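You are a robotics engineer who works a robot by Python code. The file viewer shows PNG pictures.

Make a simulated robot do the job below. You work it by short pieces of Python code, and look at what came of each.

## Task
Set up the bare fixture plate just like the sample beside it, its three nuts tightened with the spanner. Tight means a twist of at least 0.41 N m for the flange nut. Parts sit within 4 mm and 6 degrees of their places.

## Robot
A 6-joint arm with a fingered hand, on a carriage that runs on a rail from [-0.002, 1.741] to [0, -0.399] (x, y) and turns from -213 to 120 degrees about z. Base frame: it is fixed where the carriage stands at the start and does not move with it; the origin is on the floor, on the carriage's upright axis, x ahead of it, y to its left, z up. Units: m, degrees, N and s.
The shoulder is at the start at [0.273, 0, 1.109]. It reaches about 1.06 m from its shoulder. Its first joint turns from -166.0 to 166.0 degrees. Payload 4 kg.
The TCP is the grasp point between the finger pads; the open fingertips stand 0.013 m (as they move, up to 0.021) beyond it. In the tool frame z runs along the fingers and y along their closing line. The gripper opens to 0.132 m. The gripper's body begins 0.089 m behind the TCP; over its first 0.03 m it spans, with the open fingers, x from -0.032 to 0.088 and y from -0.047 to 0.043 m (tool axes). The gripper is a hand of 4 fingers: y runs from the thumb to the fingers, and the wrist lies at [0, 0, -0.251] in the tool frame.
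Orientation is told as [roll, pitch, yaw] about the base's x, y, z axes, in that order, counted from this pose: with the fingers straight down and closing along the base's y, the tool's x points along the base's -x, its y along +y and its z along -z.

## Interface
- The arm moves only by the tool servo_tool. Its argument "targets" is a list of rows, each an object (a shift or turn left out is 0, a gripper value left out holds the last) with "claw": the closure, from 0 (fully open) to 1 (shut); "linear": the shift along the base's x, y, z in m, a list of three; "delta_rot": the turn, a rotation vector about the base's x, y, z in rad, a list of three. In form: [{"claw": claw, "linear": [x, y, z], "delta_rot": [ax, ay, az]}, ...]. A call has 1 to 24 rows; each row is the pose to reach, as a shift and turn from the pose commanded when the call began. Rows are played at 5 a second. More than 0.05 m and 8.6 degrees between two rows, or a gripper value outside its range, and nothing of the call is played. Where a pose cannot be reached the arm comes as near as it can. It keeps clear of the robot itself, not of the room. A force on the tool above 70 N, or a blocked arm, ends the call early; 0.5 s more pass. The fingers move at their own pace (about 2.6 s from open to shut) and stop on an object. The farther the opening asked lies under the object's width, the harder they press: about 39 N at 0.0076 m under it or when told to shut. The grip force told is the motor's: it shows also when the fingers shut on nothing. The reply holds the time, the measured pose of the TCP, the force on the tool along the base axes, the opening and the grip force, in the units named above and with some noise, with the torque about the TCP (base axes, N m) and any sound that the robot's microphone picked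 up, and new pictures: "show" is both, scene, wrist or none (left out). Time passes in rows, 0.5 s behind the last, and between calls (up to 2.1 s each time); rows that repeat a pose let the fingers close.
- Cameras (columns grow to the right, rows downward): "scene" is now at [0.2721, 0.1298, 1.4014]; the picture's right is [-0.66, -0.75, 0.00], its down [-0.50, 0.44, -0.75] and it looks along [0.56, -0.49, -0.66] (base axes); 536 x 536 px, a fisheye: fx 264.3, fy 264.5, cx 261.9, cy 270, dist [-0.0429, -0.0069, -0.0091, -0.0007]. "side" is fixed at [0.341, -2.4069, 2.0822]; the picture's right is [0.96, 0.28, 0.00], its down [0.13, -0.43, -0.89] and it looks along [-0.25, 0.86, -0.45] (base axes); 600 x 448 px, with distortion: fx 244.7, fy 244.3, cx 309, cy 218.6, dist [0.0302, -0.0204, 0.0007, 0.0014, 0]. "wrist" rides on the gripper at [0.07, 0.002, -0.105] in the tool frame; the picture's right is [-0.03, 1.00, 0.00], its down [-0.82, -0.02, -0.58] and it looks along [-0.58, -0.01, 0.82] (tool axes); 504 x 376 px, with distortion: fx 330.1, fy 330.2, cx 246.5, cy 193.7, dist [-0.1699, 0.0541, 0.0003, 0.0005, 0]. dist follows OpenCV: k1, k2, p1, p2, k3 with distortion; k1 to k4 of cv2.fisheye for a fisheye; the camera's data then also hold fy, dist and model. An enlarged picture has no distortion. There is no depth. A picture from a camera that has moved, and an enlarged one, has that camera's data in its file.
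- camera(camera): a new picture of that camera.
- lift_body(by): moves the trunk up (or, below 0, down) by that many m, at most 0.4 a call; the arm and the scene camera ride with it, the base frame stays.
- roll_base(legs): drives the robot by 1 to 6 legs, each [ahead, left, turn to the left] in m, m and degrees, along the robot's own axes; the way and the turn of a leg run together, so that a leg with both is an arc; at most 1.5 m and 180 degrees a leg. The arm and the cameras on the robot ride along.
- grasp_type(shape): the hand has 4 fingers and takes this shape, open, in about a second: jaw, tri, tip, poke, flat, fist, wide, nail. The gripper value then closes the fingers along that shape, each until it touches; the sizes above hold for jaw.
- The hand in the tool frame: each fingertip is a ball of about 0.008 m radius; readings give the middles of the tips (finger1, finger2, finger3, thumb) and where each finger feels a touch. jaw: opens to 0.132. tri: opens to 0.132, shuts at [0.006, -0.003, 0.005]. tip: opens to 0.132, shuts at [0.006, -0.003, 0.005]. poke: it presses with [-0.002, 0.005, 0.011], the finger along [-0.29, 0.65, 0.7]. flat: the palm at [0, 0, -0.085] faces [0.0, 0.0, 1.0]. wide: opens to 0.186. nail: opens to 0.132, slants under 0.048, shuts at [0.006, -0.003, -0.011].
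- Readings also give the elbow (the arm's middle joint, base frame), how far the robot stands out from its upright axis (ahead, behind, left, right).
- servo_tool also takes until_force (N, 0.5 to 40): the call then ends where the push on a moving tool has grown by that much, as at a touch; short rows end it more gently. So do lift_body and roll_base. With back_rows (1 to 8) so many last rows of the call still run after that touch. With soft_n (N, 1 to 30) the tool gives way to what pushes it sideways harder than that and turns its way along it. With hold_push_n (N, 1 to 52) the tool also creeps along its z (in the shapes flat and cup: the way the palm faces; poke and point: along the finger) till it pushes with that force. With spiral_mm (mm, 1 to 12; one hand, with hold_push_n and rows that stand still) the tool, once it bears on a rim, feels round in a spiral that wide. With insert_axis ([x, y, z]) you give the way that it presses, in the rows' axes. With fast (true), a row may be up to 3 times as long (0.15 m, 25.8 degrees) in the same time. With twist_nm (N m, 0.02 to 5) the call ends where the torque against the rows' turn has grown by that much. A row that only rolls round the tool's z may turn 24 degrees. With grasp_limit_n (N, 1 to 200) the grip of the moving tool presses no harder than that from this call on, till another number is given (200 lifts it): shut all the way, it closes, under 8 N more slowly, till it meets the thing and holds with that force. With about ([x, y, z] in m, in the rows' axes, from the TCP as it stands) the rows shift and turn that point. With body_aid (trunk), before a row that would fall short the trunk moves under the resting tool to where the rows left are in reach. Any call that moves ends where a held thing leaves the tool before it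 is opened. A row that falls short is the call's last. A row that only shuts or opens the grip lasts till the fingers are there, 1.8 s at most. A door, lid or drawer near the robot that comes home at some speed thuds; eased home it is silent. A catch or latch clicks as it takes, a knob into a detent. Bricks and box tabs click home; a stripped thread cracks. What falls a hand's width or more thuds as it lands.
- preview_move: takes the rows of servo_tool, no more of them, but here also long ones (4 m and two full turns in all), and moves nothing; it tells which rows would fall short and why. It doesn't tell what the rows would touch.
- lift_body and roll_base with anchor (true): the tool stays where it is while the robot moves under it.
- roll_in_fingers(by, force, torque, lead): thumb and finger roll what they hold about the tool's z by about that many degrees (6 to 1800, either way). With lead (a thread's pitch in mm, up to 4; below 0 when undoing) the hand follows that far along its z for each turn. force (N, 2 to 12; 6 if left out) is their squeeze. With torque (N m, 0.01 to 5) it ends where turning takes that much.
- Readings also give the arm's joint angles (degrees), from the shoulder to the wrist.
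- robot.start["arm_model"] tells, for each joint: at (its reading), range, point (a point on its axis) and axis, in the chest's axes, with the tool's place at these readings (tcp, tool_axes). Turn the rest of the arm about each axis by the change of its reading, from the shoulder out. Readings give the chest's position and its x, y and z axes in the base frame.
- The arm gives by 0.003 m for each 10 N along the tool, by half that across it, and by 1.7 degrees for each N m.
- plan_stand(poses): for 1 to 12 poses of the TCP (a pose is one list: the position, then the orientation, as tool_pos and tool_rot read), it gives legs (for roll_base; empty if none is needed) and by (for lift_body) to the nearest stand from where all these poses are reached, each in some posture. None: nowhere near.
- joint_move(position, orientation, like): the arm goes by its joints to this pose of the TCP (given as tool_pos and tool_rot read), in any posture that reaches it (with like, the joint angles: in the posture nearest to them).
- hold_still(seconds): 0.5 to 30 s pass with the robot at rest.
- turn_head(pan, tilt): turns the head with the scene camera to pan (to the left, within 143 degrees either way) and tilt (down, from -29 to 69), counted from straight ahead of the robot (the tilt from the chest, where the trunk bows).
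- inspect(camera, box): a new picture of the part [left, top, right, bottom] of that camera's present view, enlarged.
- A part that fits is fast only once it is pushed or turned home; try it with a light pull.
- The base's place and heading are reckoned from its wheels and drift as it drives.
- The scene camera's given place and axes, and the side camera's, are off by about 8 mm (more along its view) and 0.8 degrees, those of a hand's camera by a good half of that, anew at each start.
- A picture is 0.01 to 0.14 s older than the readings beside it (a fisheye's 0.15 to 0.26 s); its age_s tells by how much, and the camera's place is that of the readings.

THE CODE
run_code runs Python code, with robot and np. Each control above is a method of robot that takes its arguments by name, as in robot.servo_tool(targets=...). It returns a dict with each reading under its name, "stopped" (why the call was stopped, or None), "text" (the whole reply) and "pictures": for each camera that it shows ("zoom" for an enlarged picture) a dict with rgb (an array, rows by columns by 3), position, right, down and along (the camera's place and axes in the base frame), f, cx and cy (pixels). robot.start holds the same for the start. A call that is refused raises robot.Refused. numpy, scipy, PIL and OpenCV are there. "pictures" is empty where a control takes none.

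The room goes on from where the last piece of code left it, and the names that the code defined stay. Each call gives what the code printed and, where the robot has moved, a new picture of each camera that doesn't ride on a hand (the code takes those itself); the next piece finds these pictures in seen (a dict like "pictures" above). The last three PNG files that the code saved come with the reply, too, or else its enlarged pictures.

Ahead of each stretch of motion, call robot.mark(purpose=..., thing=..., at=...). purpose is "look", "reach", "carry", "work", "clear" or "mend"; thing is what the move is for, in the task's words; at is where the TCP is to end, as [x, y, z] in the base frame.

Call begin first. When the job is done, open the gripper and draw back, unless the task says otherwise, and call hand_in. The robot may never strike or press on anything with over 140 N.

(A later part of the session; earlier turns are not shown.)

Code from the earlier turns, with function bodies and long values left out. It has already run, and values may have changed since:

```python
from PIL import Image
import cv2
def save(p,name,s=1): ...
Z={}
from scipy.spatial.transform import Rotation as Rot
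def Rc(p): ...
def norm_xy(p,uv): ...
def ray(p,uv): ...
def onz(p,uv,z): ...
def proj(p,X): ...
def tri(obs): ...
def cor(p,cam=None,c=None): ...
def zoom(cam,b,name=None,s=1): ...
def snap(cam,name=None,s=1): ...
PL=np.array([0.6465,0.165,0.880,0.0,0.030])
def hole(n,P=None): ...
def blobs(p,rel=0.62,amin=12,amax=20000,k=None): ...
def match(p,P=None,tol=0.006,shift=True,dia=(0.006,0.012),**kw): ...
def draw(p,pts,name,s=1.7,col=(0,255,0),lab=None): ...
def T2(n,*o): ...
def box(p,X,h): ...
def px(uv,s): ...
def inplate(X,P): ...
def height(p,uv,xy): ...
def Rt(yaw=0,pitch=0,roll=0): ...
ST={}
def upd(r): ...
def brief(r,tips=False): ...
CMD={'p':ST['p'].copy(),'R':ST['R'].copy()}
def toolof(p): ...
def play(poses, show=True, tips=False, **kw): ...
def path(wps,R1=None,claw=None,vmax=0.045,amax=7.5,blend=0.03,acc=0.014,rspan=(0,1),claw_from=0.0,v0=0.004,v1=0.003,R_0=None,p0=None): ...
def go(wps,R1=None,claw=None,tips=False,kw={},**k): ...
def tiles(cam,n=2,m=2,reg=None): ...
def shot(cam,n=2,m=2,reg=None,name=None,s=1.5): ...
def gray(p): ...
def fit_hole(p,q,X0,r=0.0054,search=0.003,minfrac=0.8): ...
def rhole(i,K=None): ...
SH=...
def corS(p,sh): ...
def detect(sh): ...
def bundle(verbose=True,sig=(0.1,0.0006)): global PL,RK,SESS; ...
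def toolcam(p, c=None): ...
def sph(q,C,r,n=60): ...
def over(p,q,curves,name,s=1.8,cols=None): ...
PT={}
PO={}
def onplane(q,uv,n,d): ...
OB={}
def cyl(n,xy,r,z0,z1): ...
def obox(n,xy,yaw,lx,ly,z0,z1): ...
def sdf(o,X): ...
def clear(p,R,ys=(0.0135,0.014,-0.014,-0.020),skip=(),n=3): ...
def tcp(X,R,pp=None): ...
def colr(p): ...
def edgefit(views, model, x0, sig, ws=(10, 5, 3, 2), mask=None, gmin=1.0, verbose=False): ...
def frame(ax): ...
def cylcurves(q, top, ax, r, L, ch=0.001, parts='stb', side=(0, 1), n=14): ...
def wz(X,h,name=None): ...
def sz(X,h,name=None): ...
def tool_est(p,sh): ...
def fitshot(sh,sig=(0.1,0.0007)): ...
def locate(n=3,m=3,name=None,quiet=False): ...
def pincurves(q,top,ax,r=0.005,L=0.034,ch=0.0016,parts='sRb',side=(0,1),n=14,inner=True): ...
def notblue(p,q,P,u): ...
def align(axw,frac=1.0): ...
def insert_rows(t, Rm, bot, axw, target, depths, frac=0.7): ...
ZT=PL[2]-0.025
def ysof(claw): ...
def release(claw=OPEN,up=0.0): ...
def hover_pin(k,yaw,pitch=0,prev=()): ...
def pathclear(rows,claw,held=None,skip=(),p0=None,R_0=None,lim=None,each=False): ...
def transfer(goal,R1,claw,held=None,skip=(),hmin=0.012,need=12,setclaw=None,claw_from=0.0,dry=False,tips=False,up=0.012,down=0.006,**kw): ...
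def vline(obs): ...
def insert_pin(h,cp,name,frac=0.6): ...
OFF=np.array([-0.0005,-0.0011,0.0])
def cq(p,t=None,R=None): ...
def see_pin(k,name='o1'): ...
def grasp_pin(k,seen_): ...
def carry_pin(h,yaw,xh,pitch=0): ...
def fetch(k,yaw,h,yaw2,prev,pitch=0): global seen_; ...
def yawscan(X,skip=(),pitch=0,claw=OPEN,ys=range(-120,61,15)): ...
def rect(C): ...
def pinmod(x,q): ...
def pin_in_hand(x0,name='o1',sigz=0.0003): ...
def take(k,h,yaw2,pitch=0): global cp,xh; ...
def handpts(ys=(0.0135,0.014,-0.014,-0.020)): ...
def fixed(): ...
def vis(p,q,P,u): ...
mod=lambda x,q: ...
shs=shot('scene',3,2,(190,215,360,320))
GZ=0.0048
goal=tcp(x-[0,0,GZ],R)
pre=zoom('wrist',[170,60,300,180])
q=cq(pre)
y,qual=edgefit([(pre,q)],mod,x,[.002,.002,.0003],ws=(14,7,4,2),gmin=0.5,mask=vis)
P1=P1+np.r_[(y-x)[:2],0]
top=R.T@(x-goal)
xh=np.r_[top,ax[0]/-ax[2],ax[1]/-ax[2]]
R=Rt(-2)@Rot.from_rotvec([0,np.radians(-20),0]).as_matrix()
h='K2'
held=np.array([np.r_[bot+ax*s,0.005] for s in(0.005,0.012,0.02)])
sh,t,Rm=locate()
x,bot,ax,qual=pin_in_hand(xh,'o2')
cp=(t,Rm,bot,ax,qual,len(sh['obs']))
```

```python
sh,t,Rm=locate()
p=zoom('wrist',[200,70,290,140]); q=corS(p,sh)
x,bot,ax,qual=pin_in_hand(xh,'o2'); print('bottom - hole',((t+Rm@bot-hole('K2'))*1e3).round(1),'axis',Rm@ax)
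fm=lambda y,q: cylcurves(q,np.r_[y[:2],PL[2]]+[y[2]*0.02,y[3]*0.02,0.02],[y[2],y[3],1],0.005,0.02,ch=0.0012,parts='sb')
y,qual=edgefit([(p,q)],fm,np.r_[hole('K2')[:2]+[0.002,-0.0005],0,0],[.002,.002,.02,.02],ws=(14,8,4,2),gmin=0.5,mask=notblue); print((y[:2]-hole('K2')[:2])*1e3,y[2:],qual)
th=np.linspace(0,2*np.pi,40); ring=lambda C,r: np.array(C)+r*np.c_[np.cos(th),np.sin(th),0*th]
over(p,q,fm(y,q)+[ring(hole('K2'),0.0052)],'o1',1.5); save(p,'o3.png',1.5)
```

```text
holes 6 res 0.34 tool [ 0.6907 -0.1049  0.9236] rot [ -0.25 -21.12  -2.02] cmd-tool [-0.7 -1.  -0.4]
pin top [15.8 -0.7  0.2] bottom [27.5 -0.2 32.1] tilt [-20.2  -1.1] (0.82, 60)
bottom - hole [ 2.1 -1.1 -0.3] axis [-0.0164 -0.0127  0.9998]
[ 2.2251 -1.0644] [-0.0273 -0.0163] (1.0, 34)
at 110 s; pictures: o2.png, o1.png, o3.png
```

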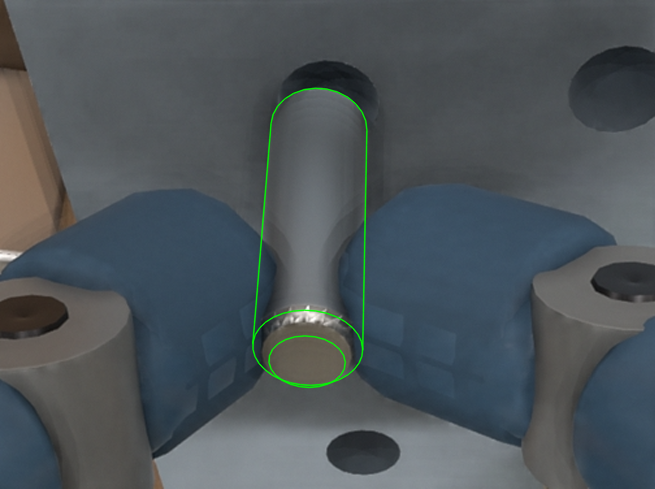

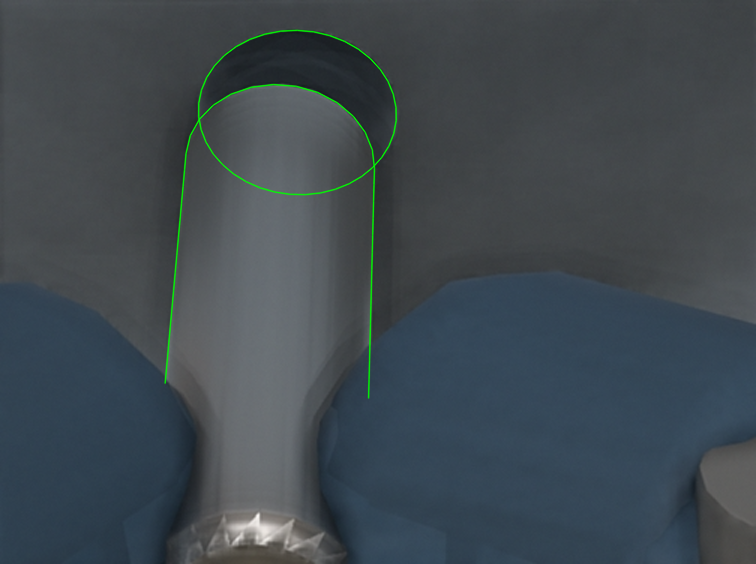

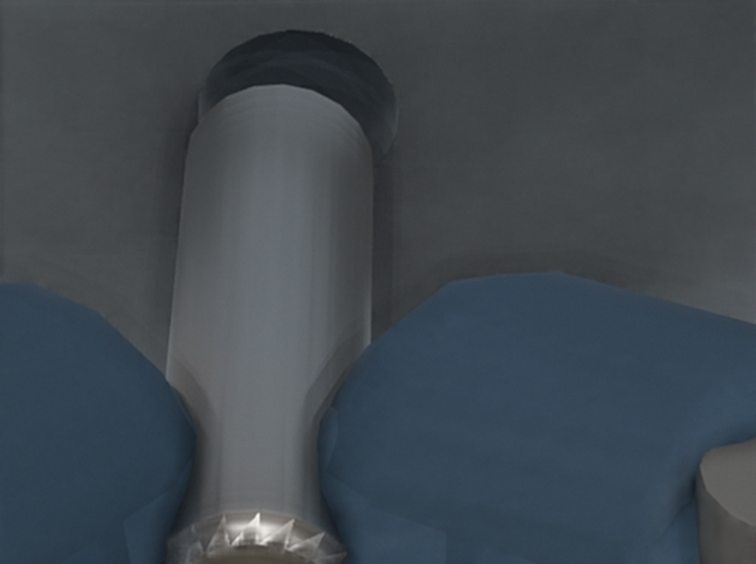

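```python
robot.mark(purpose='mend',thing='locating pin',at=list(CMD['p']+[-0.002,0.001,-0.015]))
rows=insert_rows(t,Rm,bot,Rm@ax,hole('K2')+[0.0002,-0.0002,0],[0.0012,0.0012,0,-0.0015,-0.004,-0.008,-0.012,-0.0145,-0.0158],frac=0.5)
rows[0]=(0.5*(rows[0][0]+CMD['p']+[0,0,0.0015]),rows[0][1],None)
r=play(rows,until_force=5)
zoom('wrist',[170,60,300,180],'o1',1.3)
```

```text
t 112.5 pos [0.689, -0.1029, 0.908] rot [-1.0, -20.8, -1.6] F [0.0, -0.3, 0.6] T [0.0, 0.01, 0.0] w 0.0034 gf 7.0 stop None 
   touch: [[0.018, 0.005, 0.0055], -, -, [0.0187, -0.0051, 0.0052]] 
   joints allow a turn about the tool's z of: [190.0, -150.0]
at 112 s; pictures: scene, side, o1.png
```

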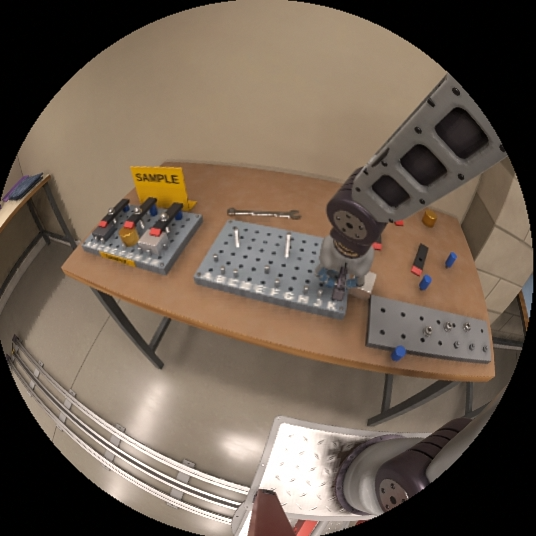

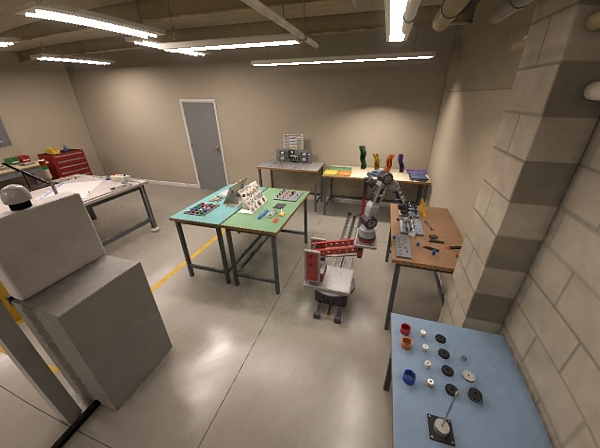

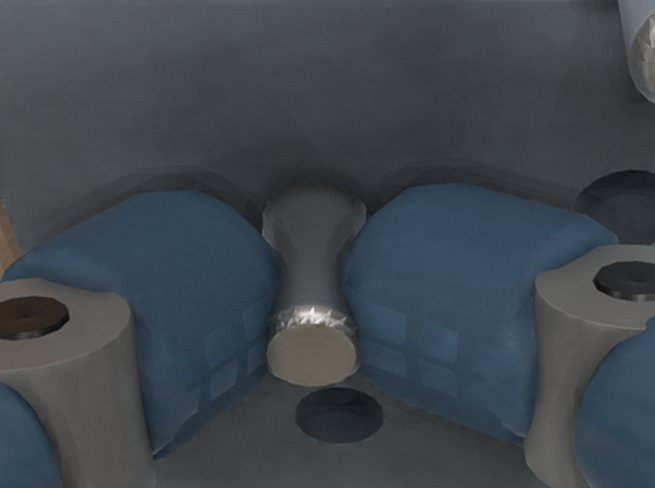

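```python
cyl('pinF',hole('K2'),0.005,PL[2],PL[2]+0.0175)
robot.mark(purpose='clear',thing='locating pin',at=list(CMD['p']+[0,0,0.03]))
release()
shs=shot('scene',3,2,(190,215,360,320)); print(detect(shs)); fitshot(shs)
HP={}
ims=[]
for k,h0 in(('short',0.036),('mid',0.044),('tall',0.052)):
    ps=sz(np.r_[PO[k][:2],ZT+0.025],0.04); qs=corS(ps,shs)
    key={'short':'c9','mid':'c1','tall':'c1'}[k]; p0=Z[key]; q0=corS(p0,SH[1])
    pm=lambda x,q: cylcurves(q,[x[0],x[1],x[2]],[0,0,1],x[3],x[4],ch=0.001,parts='stb')
    y,qual=edgefit([(ps,qs),(p0,q0)],pm,[PO[k][0],PO[k][1],ZT+h0,0.012,h0-0.012],[.003,.003,.003,.001,.003],ws=(14,8,4,2),gmin=1.5); print(k,y,y[2]-ZT,qual); HP[k]=y
    ims.append(over(ps,qs,pm(y,qs),None,1.0))
Image.fromarray(np.hstack(ims)).save('o1.png')
```

```text
(48, np.float64(0.00523501749267852))
short [ 0.55   -0.255   0.8941  0.012   0.0238] 0.03502716870376943 (0.98, 112)
mid [ 0.7519 -0.335   0.9029  0.0118  0.032 ] 0.043887873019361145 (1.0, 112)
tall [ 0.865  -0.4458  0.9105  0.0119  0.0402] 0.05146796929533992 (1.0, 112)
at 114 s; pictures: scene, side, o1.png
```

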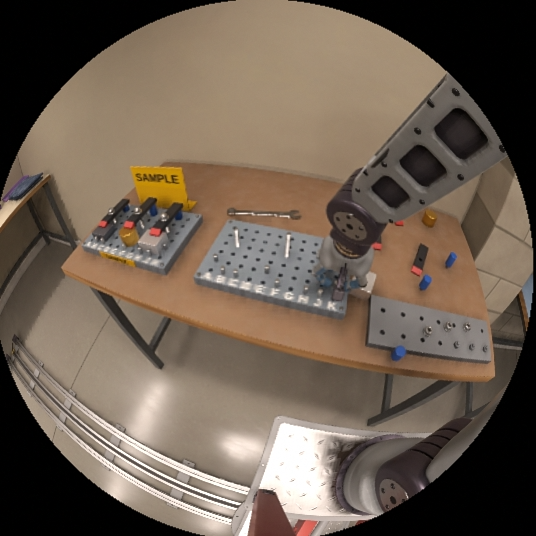

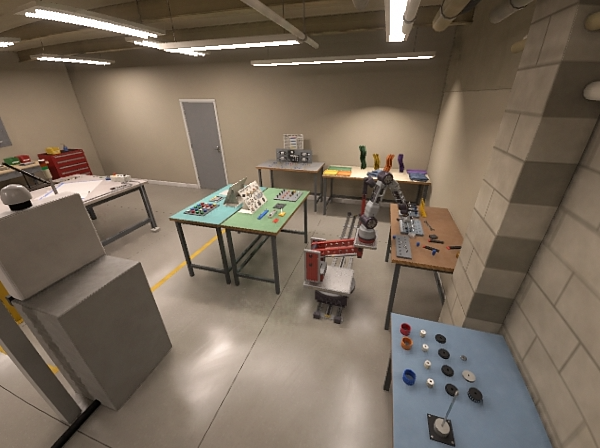

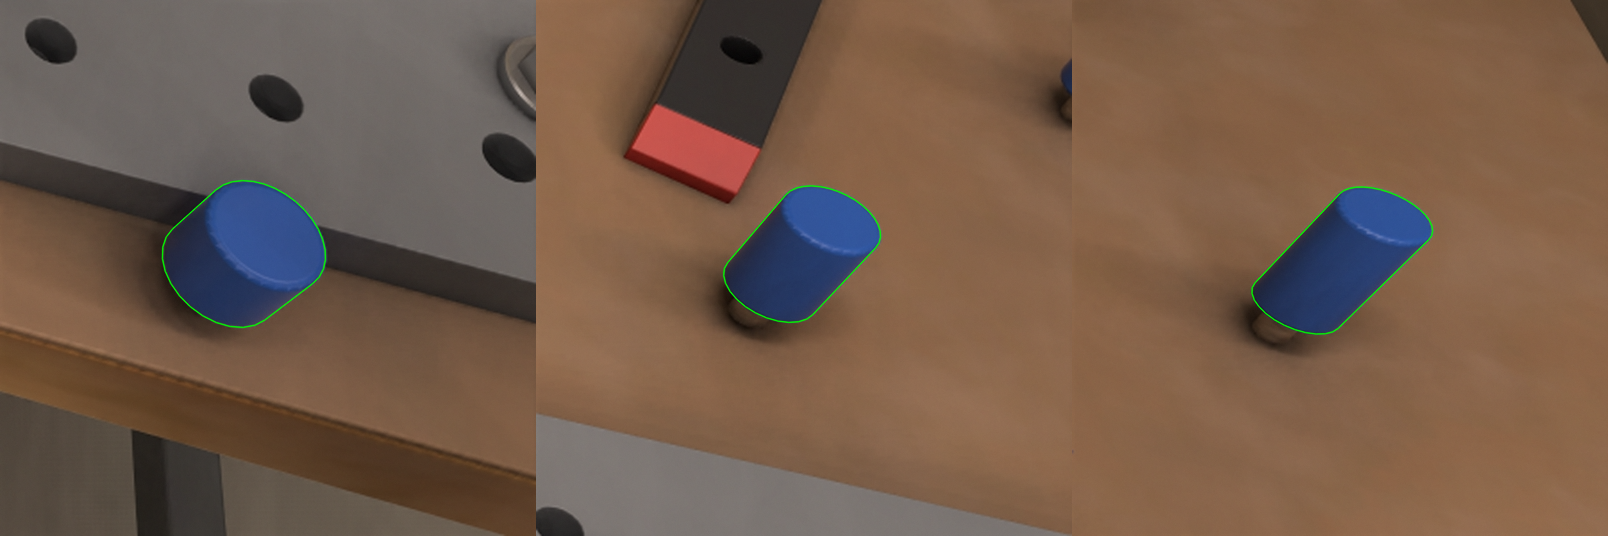

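```python
for k,hh in(('short',0.024),('mid',0.032),('tall',0.040)):
    PO[k]=np.r_[HP[k][:2],ZT+0.012+hh]; cyl('post'+k,PO[k],0.012,ZT,PO[k][2])
def RT(yaw,pitch=0): return Rt(yaw)@Rot.from_rotvec([0,np.radians(pitch),0]).as_matrix()
def prev(poses):
    rows=[{'linear':[float(x) for x in np.array(p)-CMD['p']],'delta_rot':[float(x) for x in Rot.from_matrix(R@CMD['R'].T).as_rotvec()]} for p,R in poses]
    return robot.preview_move(targets=rows)['text'].split('\nfingertips')[0]
g=PO['short']-[0,0,0.006]
for y,pt in[(0,0),(0,4),(0,8),(0,12),(-30,10),(30,10),(60,15),(-90,0),(-150,-20),(-170,-15)]:
    R=RT(y,pt); P=tcp(g,R); print(y,pt,clear(P,R,ysof(0.75),skip=('postshort',),n=1),prev([(P+[0,0,0.05],R),(P,R)]))
print(robot.plan_stand(poses=[list(tcp(g,RT(0)))+[0,0,0]])['text'])
for k in('mid','tall'): yawscan(PO[k]-[0,0,0.008],('post'+k,),claw=0.74)
for h,hh in(('B6',0.024),('J6',0.032),('F6',0.04)): yawscan(hole(h)+[0,0,hh-0.008],('plate',),claw=0.74)
```

```text
0 0 [(4.4, 'rack')] would fall short: row 2 (row 2: joint 3 at its end (1 is at the shoulder); short by 0.037 m and 0.0 degrees; the last pose is in reach with the trunk moved by -0.1 m; with body_aid the robot looks for a place from which the rows are in reach)
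0 4 [(1.7, 'rack')] every row is in reach
0 8 [(-1.0, 'rack')] every row is in reach
0 12 [(-3.7, 'rack')] every row is in reach
-30 10 [(-2.4, 'rack')] every row is in reach
30 10 [(-2.4, 'rack')] every row is in reach
60 15 [(-5.7, 'rack')] every row is in reach
-90 0 [(4.4, 'rack')] would fall short: row 1, 2 (row 1: joint 3 at its end (1 is at the shoulder); short by 0.034 m and 13.0 degrees; the last pose is in reach with the trunk moved by -0.1 m; with body_aid the robot looks for a place from which the rows are in reach)
-150 -20 [(5.7, 'rack')] every row is in reach
-170 -15 [(11.2, 'rack')] every row is in reach
legs: []
by: -0.1
[(-120, 24.3, 'strap1'), (-105, 23.1, 'strap1'), (-90, 23.1, 'strap1'), (-75, 24.1, 'strap1'), (-60, 18.2, 'strap1'), (-45, 16.1, 'strap1'), (-30, 16.1, 'strap1'), (-15, 16.8, 'strap1'), (0, 19.8, 'strap1'), (15, 16.8, 'strap1'), (30, 16.1, 'strap1'), (45, 16.4, 'strap1'), (60, 18.4, 'strap1')]
[(-120, 36.0, 'table'), (-105, 36.0, 'table'), (-90, 36.0, 'table'), (-75, 36.0, 'table'), (-60, 36.0, 'table'), (-45, 36.0, 'table'), (-30, 36.0, 'table'), (-15, 36.0, 'table'), (0, 36.0, 'table'), (15, 36.0, 'table'), (30, 36.0, 'table'), (45, 36.0, 'table'), (60, 36.0, 'table')]
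[(-120, -6.0, 'studB4'), (-105, 4.3, 'studB4'), (-90, -0.2, 'studB4'), (-75, 4.7, 'studB4'), (-60, 15.5, 'studB4'), (-45, 20.1, 'bolt2'), (-30, 17.0, 'bolt2'), (-15, 16.8, 'bolt2'), (0, 18.1, 'bolt2'), (15, 10.1, 'bolt2'), (30, 5.4, 'bolt2'), (45, 6.2, 'bolt2'), (60, 13.6, 'bolt2')]
[(-120, -6.0, 'studJ4'), (-105, 4.3, 'studJ4'), (-90, -0.2, 'studJ4'), (-75, 4.7, 'studJ4'), (-60, 15.5, 'studJ4'), (-45, 13.8, 'bolt3'), (-30, 13.3, 'bolt3'), (-15, 16.7, 'bolt3'), (0, 23.4, 'bolt3'), (15, 23.2, 'bolt3'), (30, 23.3, 'bolt3'), (45, 25.0, 'bolt3'), (60, 15.4, 'studJ4')]
[(-120, -6.0, 'studF4'), (-105, 4.3, 'studF4'), (-90, -0.2, 'studF4'), (-75, 4.7, 'studF4'), (-60, 15.5, 'studF4'), (-45, 27.2, 'studF4'), (-30, 36.7, 'studF4'), (-15, 43.5, 'studF4'), (0, 45.7, 'spanner'), (15, 43.6, 'studF4'), (30, 36.8, 'studF4'), (45, 27.2, 'studF4'), (60, 15.4, 'studF4')]
at 114 s; pictures: scene, side
```

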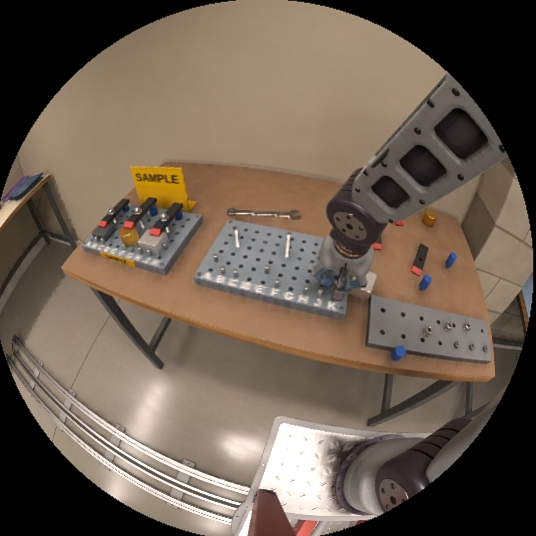

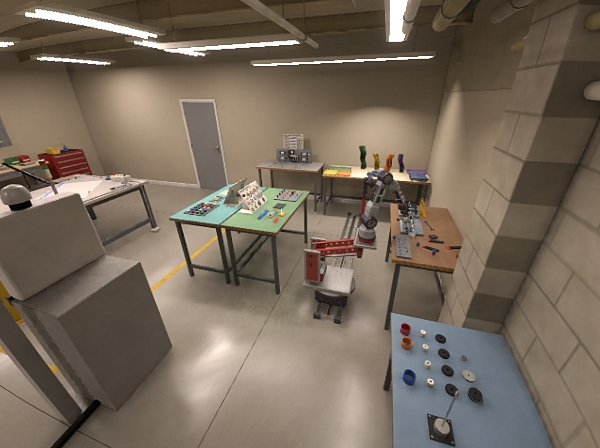

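```python
def notfinger(p,q,P,u):
    if '_nf' not in p:
        I=colr(p); m=((I[...,2]>I[...,0]*1.38+3)&(I[...,2]<I[...,1]*1.55)).astype(np.uint8); m=cv2.morphologyEx(m,cv2.MORPH_OPEN,np.ones((9,9),np.uint8)); p['_nf']=cv2.dilate(m,np.ones((15,15),np.uint8))==0
    H,W=p['_nf'].shape; return p['_nf'][np.clip(u[:,1].round().astype(int),0,H-1),np.clip(u[:,0].round().astype(int),0,W-1)]
PH={'short':0.024,'mid':0.032,'tall':0.040}; POPEN=0.745
def hover_post(k,yaw,pitch,gz,prevname):
    R=RT(yaw,pitch); g=PO[k]-[0,0,gz]
    robot.mark(purpose='reach',thing='blue heel post',at=list(tcp(g,R)))
    rows=transfer(tcp(g+[0,0,0.028],R)+OFF,R,POPEN,skip=(prevname,),setclaw=POPEN,claw_from=0.15,dry=True,up=0.018)
    print(prev([(a,b) for a,b,_ in rows[-24:]]+([(tcp(g,R)+OFF,R)] if len(rows)<24 else [])))
    return rows
def see_post(k,name='o1'):
    p=wz(PO[k]-[0,0,0.012],0.036); q=cq(p); L=PH[k]
    mod=lambda x,q: cylcurves(q,x[:3],[0,0,1],0.012,L,ch=0.001,parts='stb',n=18)
    x,qual=edgefit([(p,q)],mod,PO[k],[.003,.003,.0005],ws=(20,10,5,2),gmin=1.0,mask=notfinger)
    print('post',k,x,qual,'vs map',((x-PO[k])*1e3).round(1)); over(p,q,mod(x,q),name,1.3)
    return x,CMD['p']-OFF,CMD['R'].copy(),qual
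rows=hover_post('short',0,5.5,0.0055,'pinF')
```

```text
transfer h 0.012 rows 9 clear [(5.6, 'plate'), (9.4, 'alu'), (12.1, 'pinD')]
every row is in reach
at 114 s; pictures: scene, side
```

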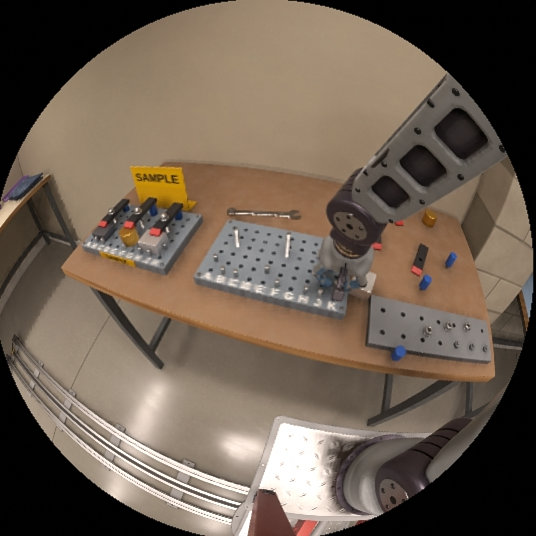

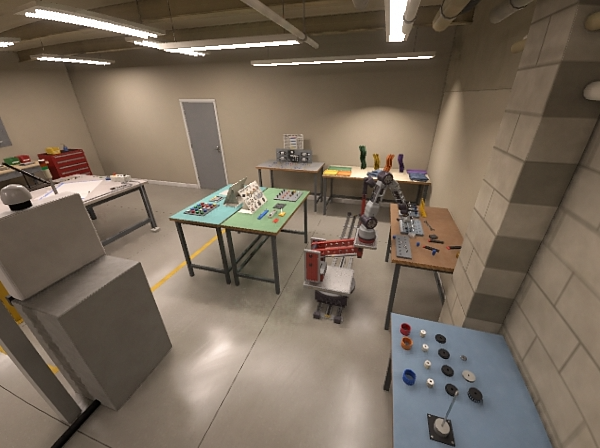

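```python
print([pathclear([r_],POPEN,p0=r_[0],R_0=r_[1])['pinF'] for r_ in rows])
play(rows,tips=True)
seen_=see_post('short')
Sb=snap('scene'); zoom('scene',box(Sb,hole('E2'),0.17),'o2',1.7)
```

```text
[11.5, 16.8, 18.2, 34.3, 63.1, 93.9, 118.8, 132.3, 130.2]
t 115.9 pos [0.5687, -0.2538, 0.9216] rot [-0.2, 5.1, 0.1] F [-0.1, 0.6, 0.4] T [-0.04, -0.02, 0.01] w 0.0345 gf 0.1 stop None
   tips [[0.0179, 0.0247, 0.0053], [-0.018, 0.0251, 0.005], [-0.0179, -0.0245, 0.0055], [0.0193, -0.0252, 0.0052]] joints [-3.2, -0.2, 0.0, 144.6, 0.2, 40.8, -86.9] 
   joints allow a turn about the tool's z of: [260.0, -80.0]
post short [ 0.5488 -0.2551  0.8953] (0.92, 65) vs map [-1.3 -0.1  0.3]
at 116 s; pictures: scene, side, o1.png, o2.png
```

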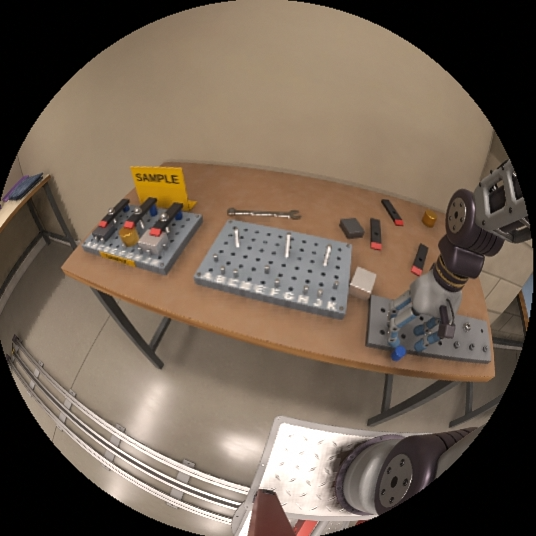

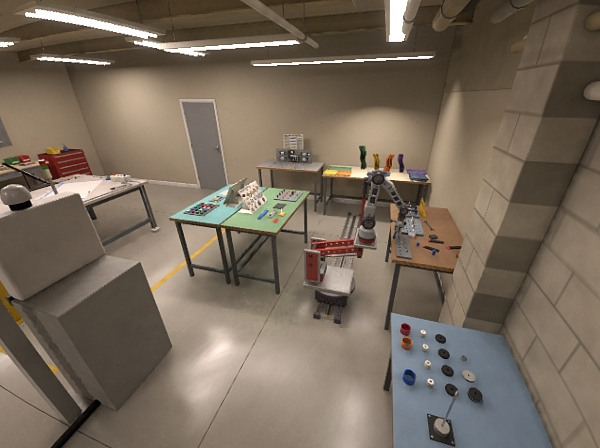

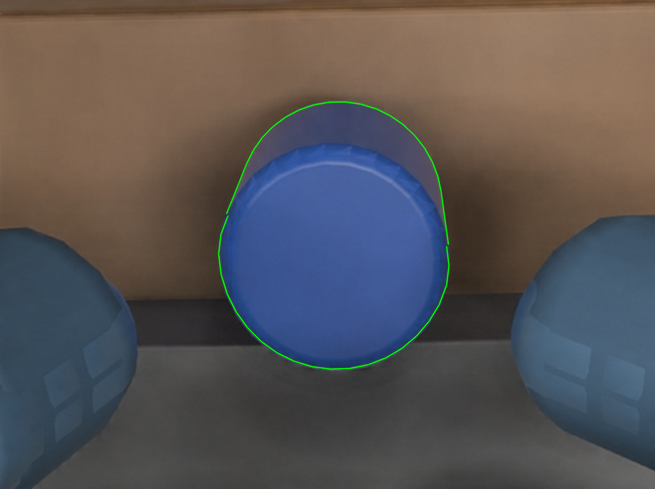

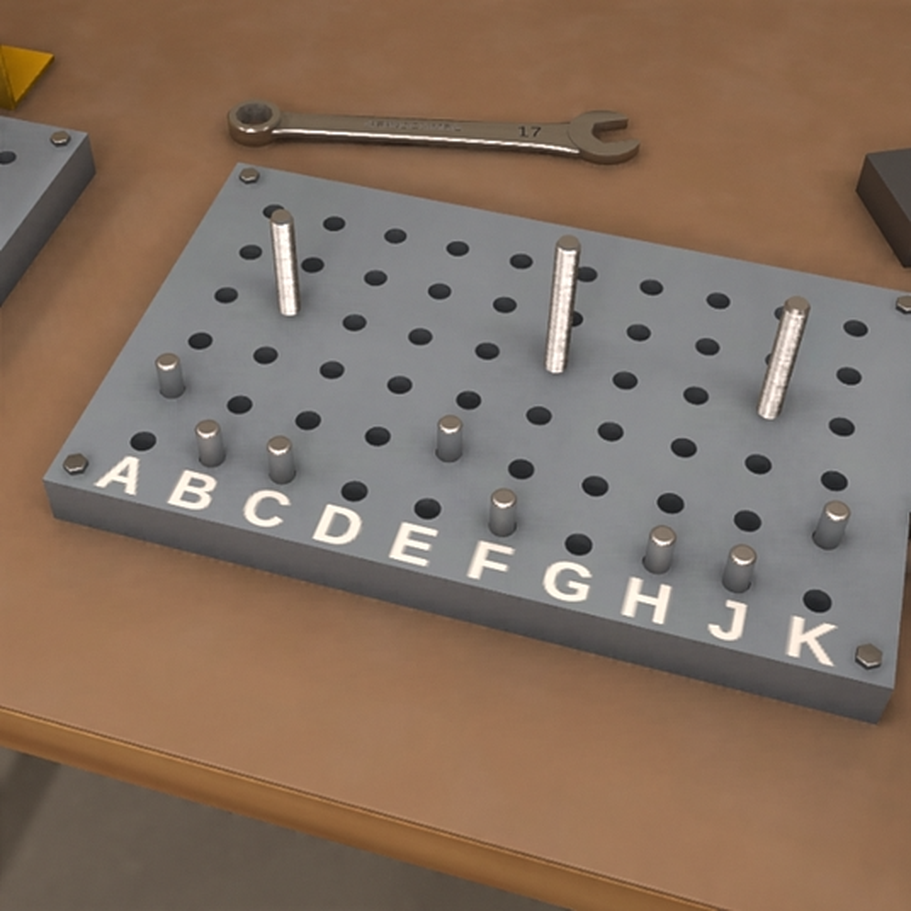

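```python
def postmod(L): return lambda x,q: cylcurves(q,x[:3],[x[3],x[4],-1],0.012,L,ch=0.001,parts='stb',n=18)
def post_in_hand(k,x0,name='o3'):
    p=zoom('wrist',[150,50,320,190]); q=toolcam(p); mod=postmod(PH[k]); best=None
    for dy in(-0.001,0,0.001):
        x,qual=edgefit([(p,q)],mod,np.array(x0)+[0,dy,0,0,0],[.002,.002,.0003,.04,.03],ws=(12,6,4,2),gmin=1.0,mask=notfinger)
        if best is None or qual[0]*qual[1]>best[1][0]*best[1][1]: best=(x,qual)
    x,qual=best; ax=np.array([x[3],x[4],-1]); ax/=np.linalg.norm(ax); bot=x[:3]-ax*(PH[k]+0.012)
    print('post top',(x[:3]*1e3).round(1),'foot',(bot*1e3).round(1),'tilt',np.degrees(np.arctan(x[3:])).round(1),qual)
    over(p,q,mod(x,q),name,1.3); return x,bot,ax,qual
def close(lim,P=None,n=3):
    r=play([(CMD['p'] if P is None else P,CMD['R'],1.0)]*n,grasp_limit_n=lim,show=False)
    for _ in range(2):
        if 'touch' in r['text'] and r['finger_force']>0.4*lim: break
        r=upd(robot.hold_still(seconds=0.5))
    return brief(r,True)
def grasp_post(k,gz):
    x,t,R,qual=seen_; assert qual[0]>0.6 and np.linalg.norm(x[:2]-PO[k][:2])<0.005
    goal=tcp(x-[0,0,gz],R); P1=CMD['p']+goal-t
    r=play(path([P1+[0,0,0.02],P1],claw=0.775,vmax=0.012,blend=0.006),tips=True); assert not r['stopped']
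    top=R.T@(x-goal); ax=R.T@[0,0,1.]; x0=np.r_[top,ax[0]/-ax[2],ax[1]/-ax[2]]
    pre=zoom('wrist',[150,50,320,190]); q=toolcam(pre)
    y,qual=edgefit([(pre,q)],postmod(PH[k]),x0,[.002,.002,.0003,.003,.003],ws=(14,7,4,2),gmin=1.0,mask=notfinger)
    e=(x0-y)[:3]; print('before closing, off by',(-e*1e3).round(1),qual)
    if qual[0]>0.6 and np.linalg.norm(e[:2])>0.0005: P1=P1-R@np.r_[e[:2],0]
    close(7,P1); OB.pop('post'+k); return x0
xh=grasp_post('short',0.0055); print(xh)
xh2=post_in_hand('short',xh)
```

```text
t 117.0 pos [0.5675, -0.2528, 0.8936] rot [-0.1, 5.0, -0.1] F [-0.4, 0.1, 1.7] T [-0.02, -0.05, 0.0] w 0.0302 gf 0.2 stop None
   tips [[0.0183, 0.0227, 0.0047], [-0.0171, 0.0222, 0.0054], [-0.0185, -0.0231, 0.0048], [0.0193, -0.0215, 0.0052]] joints [-3.4, 3.6, 0.0, 146.5, 0.1, 35.0, -86.6] 
   touch: [-, [-0.0231, 0.0218, 0.0144], [-0.0229, -0.0218, 0.0143], -] 
   joints allow a turn about the tool's z of: [260.0, -80.0]
before closing, off by [-0.4 -0.4 -0.1] (1.0, 63)
t 119.0 pos [0.5693, -0.2553, 0.8928] rot [-0.1, 5.0, -0.1] F [0.3, 0.8, -0.4] T [0.01, 0.01, 0.01] w 0.0178 gf 7.4 stop None
   tips [[0.0176, 0.018, 0.0055], [-0.0175, 0.0019, 0.0036], [-0.0176, -0.0143, 0.0033], [0.0192, -0.0164, 0.0051]] joints [-3.3, 3.7, 0.0, 146.6, 0.1, 34.8, -86.8] 
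   mean force: [-0.5, 0.49, 1.97] 
   touch: [[0.0185, 0.0114, 0.0048], -, -, [0.0179, -0.0121, 0.0052]]
[ 0.0188 -0.0002 -0.0005  0.0963  0.    ]
post top [17.7 -0.  -0.7] foot [15.6  0.1 35.3] tilt [ 3.3 -0.2] (1.0, 32)
at 119 s; pictures: scene, side, o3.png
```

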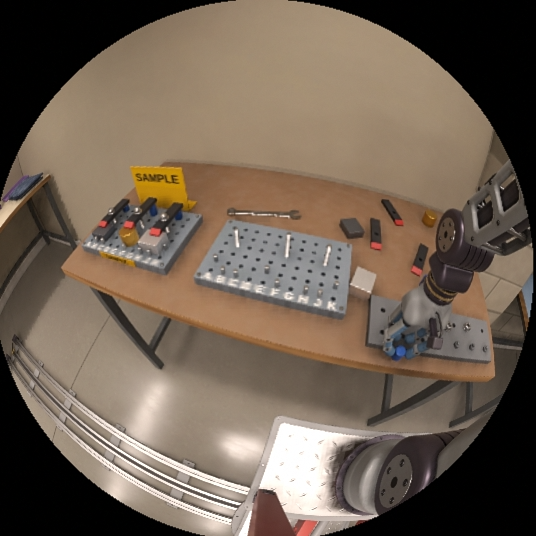

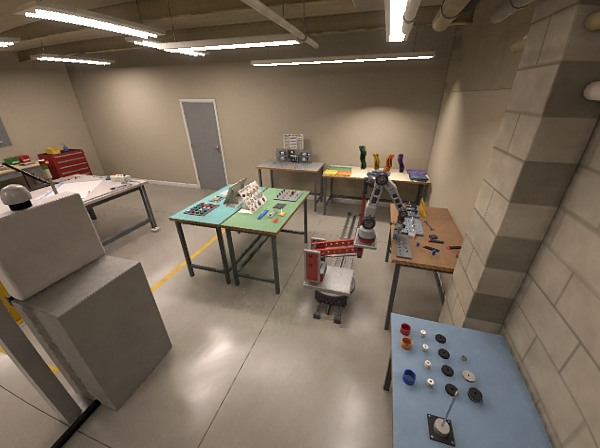

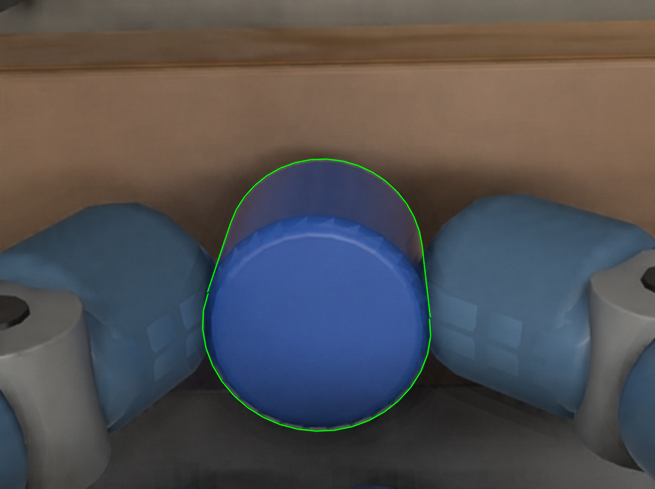

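```python
def scene_locate():
    shs=shot('scene',3,2,(190,215,360,320)); detect(shs); fitshot(shs); detect(shs); fitshot(shs); return shs
def carry_post(k,h,yaw,pitch,xh,up=0.015):
    R=RT(yaw,pitch); ax=np.array([xh[3],xh[4],-1]); ax/=np.linalg.norm(ax); bot=xh[:3]-ax*(PH[k]+0.012)
    fin=hole(h)+[0,0,-0.012]-R@bot; print('place clearance',clear(fin,R,ysof(POPEN),n=3))
    robot.mark(purpose='carry',thing='blue heel post',at=list(fin))
    held=np.array([np.r_[bot+ax*0.005,0.005]]+[np.r_[bot+ax*s+[0.008*np.cos(a),0.008*np.sin(a),0],0.004] for s in(0.016,0.024) for a in np.arange(8)*np.pi/4])
    transfer(hole(h)+[0,0,0.006]-R@bot+OFF,R,0.8,held=held,skip=('table',),need=12,tips=True,up=up)
    return measure_post(k,h,xh)
def measure_post(k,h,xh):
    sh,t,Rm=locate()
    x,bot,ax,qual=post_in_hand(k,xh,'o2'); print('wrist only: foot - hole',((t+Rm@bot-hole(h))*1e3).round(1),'axis',Rm@ax)
    shs=scene_locate(); ps=sz(t+Rm@bot+[0,0,0.015],0.04); qs=corS(ps,shs)
    L=PH[k]; axw=Rm@ax; top=t+Rm@x[:3]
    def wm(y,q):
        a=np.array([y[3],y[4],1]); a/=np.linalg.norm(a); cs=cylcurves(q,y[:3],a,0.012,L,ch=0.001,parts='stb',n=18)
        if q is qs: cs+=cylcurves(q,y[:3]-a*L,a,0.005,0.012,ch=0.001,parts='b',n=10)
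        return cs
    y0=np.r_[top,axw[:2]/axw[2]]
    over(ps,qs,wm(y0,qs)+[ring(hole(h),0.0052)],'o1',1.4)
    return t,Rm,bot,ax,qual,len(sh['obs'])
cp=carry_post('short','B6',0,3.5,xh2[0],up=0.02)
```

```text
place clearance [(8.7, 'plate'), (18.3, 'bolt2'), (25.4, 'spanner')]
transfer h 0.072 rows 18 clear [(3.6, 'rack'), (6.0, 'plate'), (12.1, 'studF4')]
t 123.6 pos [0.8113, 0.1351, 0.925] rot [-0.3, 3.3, 0.0] F [0.0, 0.5, -1.5] T [0.02, -0.03, 0.03] w 0.0168 gf 6.8 stop None
   tips [[0.0176, 0.017, 0.0044], [-0.0184, 0.0004, 0.0018], [-0.0178, -0.0119, 0.0019], [0.0192, -0.0164, 0.0051]] joints [-37.8, 41.9, 0.0, 76.3, 2.1, 64.5, -53.1] 
   touch: [[0.0177, 0.0108, 0.0044], -, -, [0.0169, -0.0119, 0.0044]] 
   joints allow a turn about the tool's z of: [220.0, -120.0]
holes 4 res 0.1 tool [0.8121 0.1356 0.9245] rot [-0.15  3.19 -0.06] cmd-tool [-0.4 -0.3 -0.2]
post top [17.4 -0.2 -0.6] foot [14.4 -0.5 35.2] tilt [4.8 0.6] (1.0, 24)
wrist only: foot - hole [ 1.3 -1.5  6.1] axis [-0.029   0.0126  0.9995]
at 124 s; pictures: scene, side, o2.png, o1.png
```

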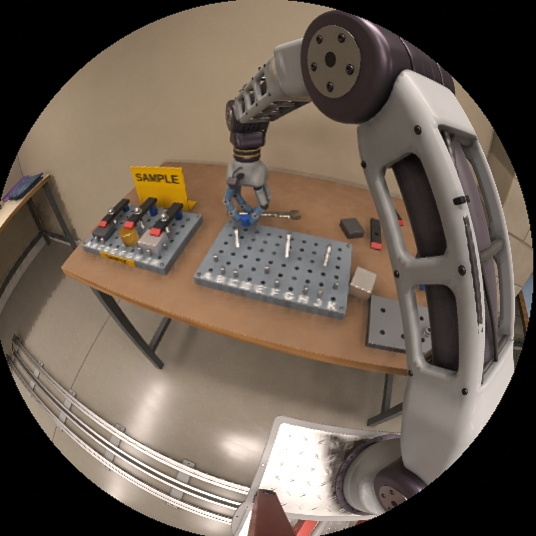

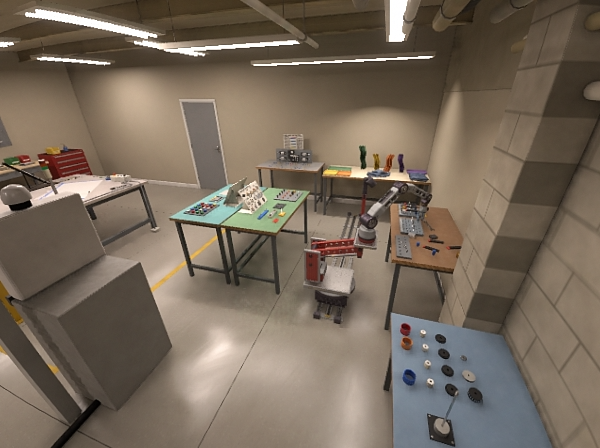

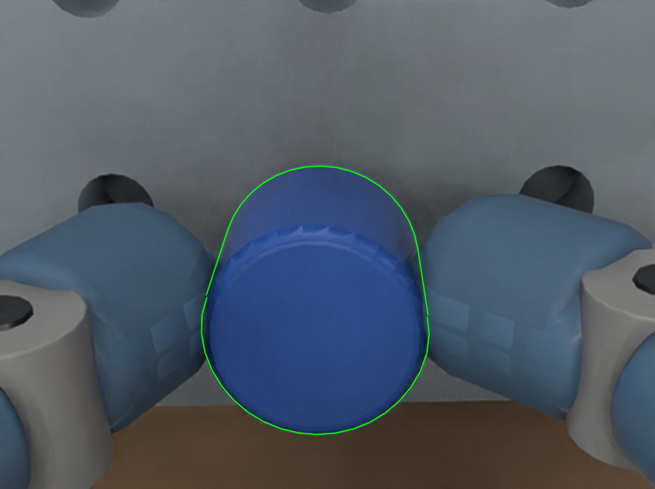

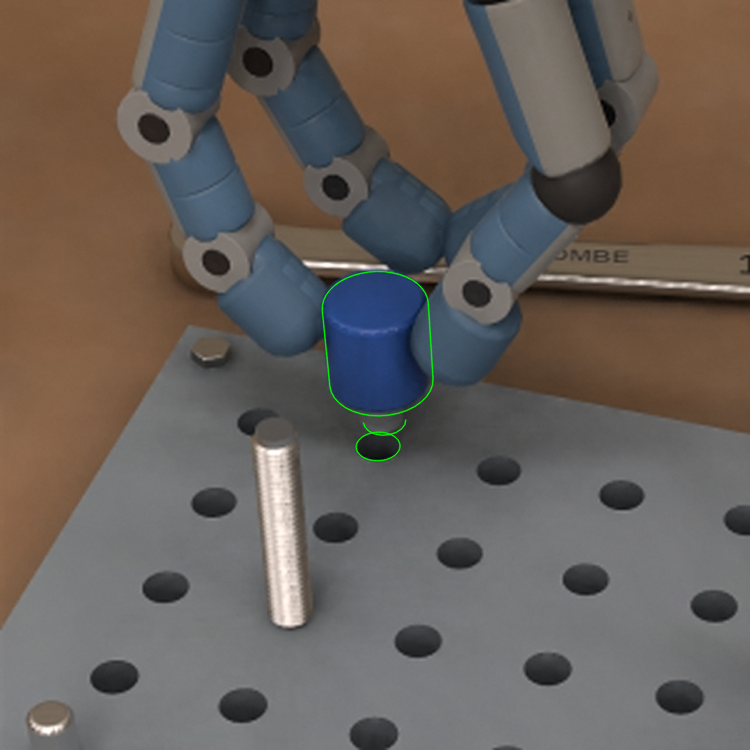

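```python
def joint_post(k,h,cp):
    t,Rm,bot,ax,qual,n=cp; L=PH[k]; axw=Rm@ax; top=t+Rm@bot+axw*(L+0.012)
    shs=[s for s in SH if s['cam']=='scene'][-1]; ps=sz(t+Rm@bot+[0,0,0.02],0.035); qs=corS(ps,shs)
    pw=zoom('wrist',[150,50,320,190]); qw=cq(pw,t,Rm)
    def wm(y,q):
        a=np.array([y[3],y[4],1]); a/=np.linalg.norm(a); cs=cylcurves(q,y[:3],a,0.012,L,ch=0.001,parts='stb',n=18)
        if q is qs: cs+=cylcurves(q,y[:3]-a*L,a,0.005,0.012,ch=0.001,parts='b',n=10)
        return cs
    y,ql=edgefit([(ps,qs),(pw,qw)],wm,np.r_[top,axw[:2]/axw[2]],[.002,.002,.0007,.03,.03],ws=(6,4,2),gmin=1.0,mask=notfinger)
    a=np.array([y[3],y[4],1]); a/=np.linalg.norm(a); foot=y[:3]-a*(L+0.012); print('joint: foot - hole',((foot-hole(h))*1e3).round(1),'axis',a,ql)
    over(ps,qs,wm(y,qs)+[ring(hole(h),0.0052)],'o1',1.4)
    return t,Rm,Rm.T@(foot-t),Rm.T@a,ql,n
def insert_post(k,h,cp):
    t,Rm,bot,ax,qual,n=cp; assert qual[0]>0.6 and n>=2 and np.linalg.norm((t+Rm@bot-hole(h))[:2])<0.005
    rows=insert_rows(t,Rm,bot,Rm@ax,hole(h),[0.004,0.002,0.0003,-0.0015,-0.004,-0.007,-0.0095,-0.011,-0.012],frac=0.8)
    r=play(rows,until_force=5); depth=(hole(h)[2]-(ST['p'][2]-0.0007+(CMD['R']@bot)[2]))*1e3; print('depth mm',depth)
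    sz(hole(h)+[0,0,0.015],0.04,'o3')
    if r['stopped'] and depth<9: raise RuntimeError('stopped')
    cyl('post'+k,hole(h),0.012,PL[2],PL[2]+PH[k])
    robot.mark(purpose='clear',thing='blue heel post',at=list(CMD['p']+[0,0,0.03]))
    release(POPEN)
cp=joint_post('short','B6',cp)
insert_post('short','B6',cp)
```

```text
joint: foot - hole [ 1.3 -1.4  7.4] axis [-0.0527  0.0132  0.9985] (0.86, 64)
t 125.8 pos [0.8126, 0.1372, 0.9063] rot [0.3, 5.9, 0.0] F [-1.3, 0.2, 1.8] T [-0.03, 0.06, 0.02] w 0.0164 gf 6.7 stop None 
   touch: [[0.0178, 0.0114, 0.0035], -, -, [0.0166, -0.012, 0.0053]] 
   joints allow a turn about the tool's z of: [220.0, -110.0]
depth mm 10.661490750308422
at 127 s; pictures: scene, side, o1.png, o3.png
```

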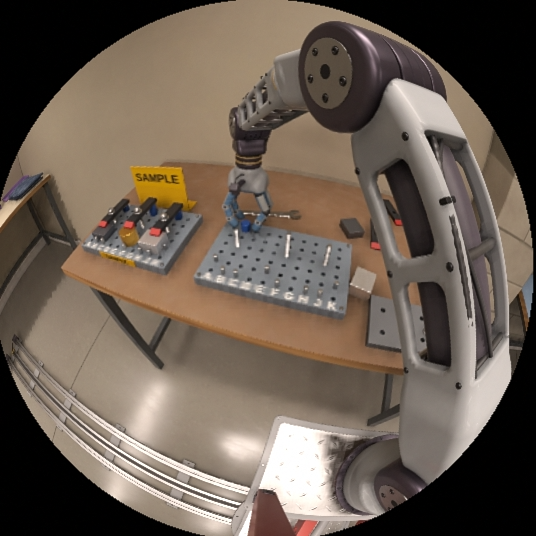

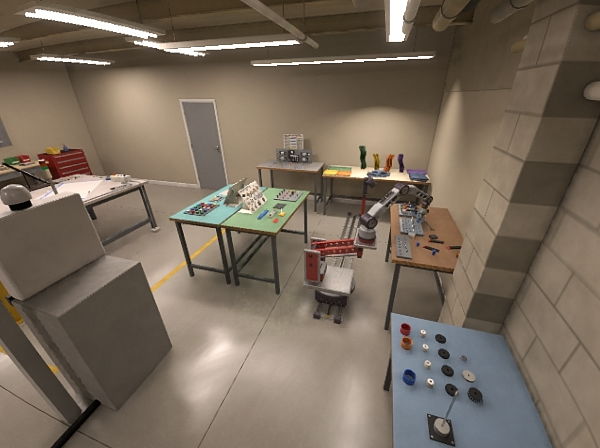

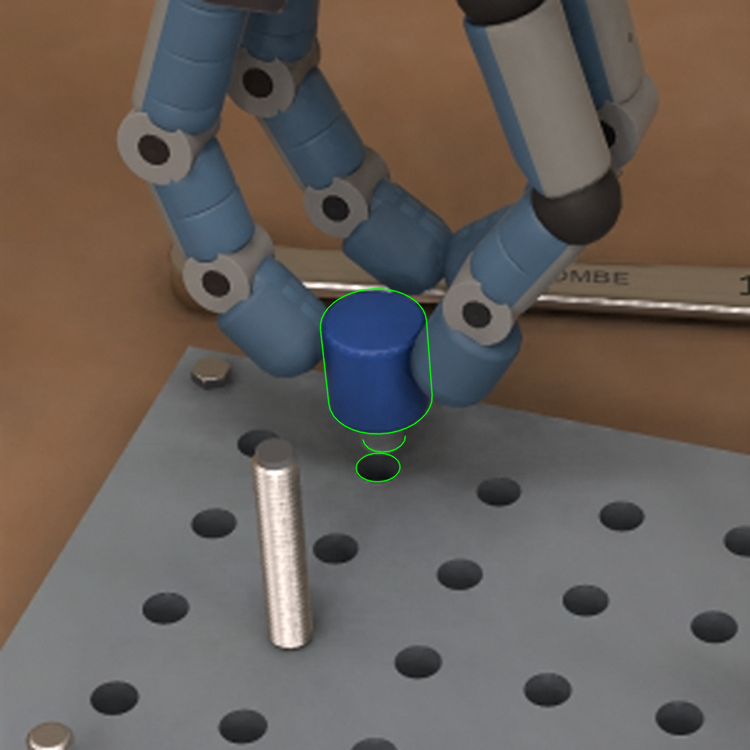

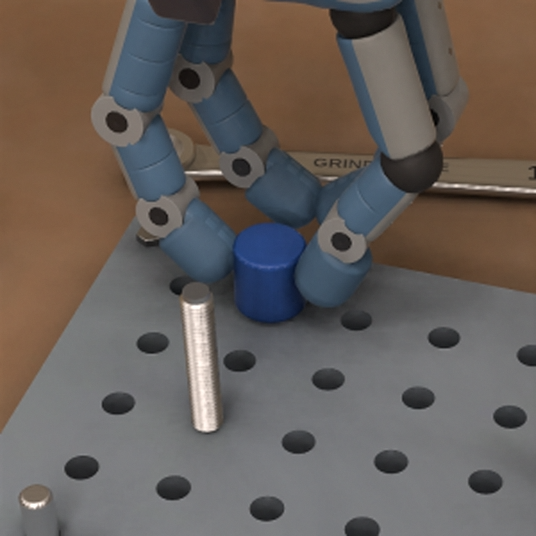

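```python
def fetch_post(k,h,prevname,yaw=0,gz=0.009):
    global seen_,xh,cp
    rows=hover_post(k,yaw,0,gz,prevname); play(rows,tips=True)
    seen_=see_post(k,'o1')
    xh=grasp_post(k,gz); xh2=post_in_hand(k,xh,'o3')
    assert 'touch' in ST['r']['text'] and xh2[3][0]>0.6 and np.linalg.norm(xh2[0][:2]-xh[:2])<0.003
    cp=carry_post(k,h,yaw,0,xh2[0]); cp=joint_post(k,h,cp)
fetch_post('tall','F6','postshort')
```

```text
transfer h 0.012 rows 19 clear [(7.7, 'plate'), (14.5, 'posttall'), (17.9, 'bolt2')]
every row is in reach
t 131.6 pos [0.8828, -0.4453, 0.9355] rot [-0.2, -0.2, 0.4] F [0.0, -0.9, -0.6] T [0.01, -0.02, -0.01] w 0.0329 gf 0.1 stop None
   tips [[0.0171, 0.0249, 0.0046], [-0.0177, 0.0251, 0.0052], [-0.0181, -0.0251, 0.0045], [0.0192, -0.0255, 0.0046]] joints [16.8, 33.9, 0.0, 89.3, 0.0, 56.5, -107.1] 
   joints allow a turn about the tool's z of: [280.0, -60.0]
post tall [ 0.8643 -0.4443  0.9108] (0.98, 62) vs map [-0.7  1.4 -0.2]
t 132.7 pos [0.8825, -0.4448, 0.9077] rot [-0.2, -0.3, 0.4] F [0.0, -0.6, -0.6] T [0.0, 0.03, 0.01] w 0.0296 gf 0.0 stop None
   tips [[0.0178, 0.0211, 0.0054], [-0.0178, 0.0233, 0.0047], [-0.0178, -0.0229, 0.0052], [0.019, -0.0222, 0.0045]] joints [16.8, 35.6, 0.0, 91.1, 0.0, 53.0, -107.0] 
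   joints allow a turn about the tool's z of: [280.0, -60.0]
before closing, off by [-0.3  0.4 -0.1] (0.99, 72)
t 134.2 pos [0.8826, -0.4447, 0.9079] rot [-0.2, -0.3, 0.4] F [-0.4, -0.4, 0.8] T [0.0, -0.01, 0.01] w 0.0127 gf 4.9 stop None
   tips [[0.0175, 0.0184, 0.0061], [-0.0178, 0.006, 0.0062], [-0.018, -0.0076, 0.0063], [0.0195, -0.0196, 0.0062]] joints [16.7, 35.6, 0.0, 91.1, -0.1, 53.0, -107.0] 
   mean force: [-0.01, 0.41, 0.28] 
   touch: [[0.0172, 0.0117, 0.006], -, -, [0.0178, -0.0117, 0.0053]] 
   joints allow a turn about the tool's z of: [280.0, -60.0]
post top [18.5 -0.6 -4.1] foot [18.2 -0.1 47.9] tilt [ 0.3 -0.6] (1.0, 50)
place clearance [(22.9, 'plate'), (44.7, 'spanner'), (47.9, 'table')]
transfer h 0.012 rows 16 clear [(6.0, 'plate'), (15.0, 'bolt3'), (31.1, 'strap1')]
t 137.7 pos [0.8127, 0.016, 0.9387] rot [-0.3, -0.3, 0.4] F [0.3, -0.1, -0.5] T [0.02, -0.02, -0.01] w 0.0131 gf 6.8 stop None
   tips [[0.018, 0.0166, 0.0041], [-0.0188, 0.004, 0.0047], [-0.018, -0.006, 0.0056], [0.0188, -0.018, 0.0039]] joints [-29.4, 31.1, 0.0, 93.8, -0.4, 54.9, -60.6] 
   touch: [[0.0164, 0.0126, 0.0041], -, -, [0.0167, -0.0119, 0.0047]] 
   joints allow a turn about the tool's z of: [230.0, -110.0]
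holes 13 res 0.26 tool [0.8126 0.0161 0.9378] rot [-0.18 -0.45  0.25] cmd-tool [-0.5 -0.6  0.1]
post top [17.7 -0.5 -3.9] foot [17.9 -0.7 48.1] tilt [-0.2  0.3] (1.0, 37)
wrist only: foot - hole [ 0.7 -1.4  5.5] axis [-0.0043  0.008   1.    ]
joint: foot - hole [ 0.8 -1.6  4.6] axis [0.0083 0.0093 0.9999] (0.67, 78)
at 138 s; pictures: scene, side, o3.png, o2.png, o1.png
```

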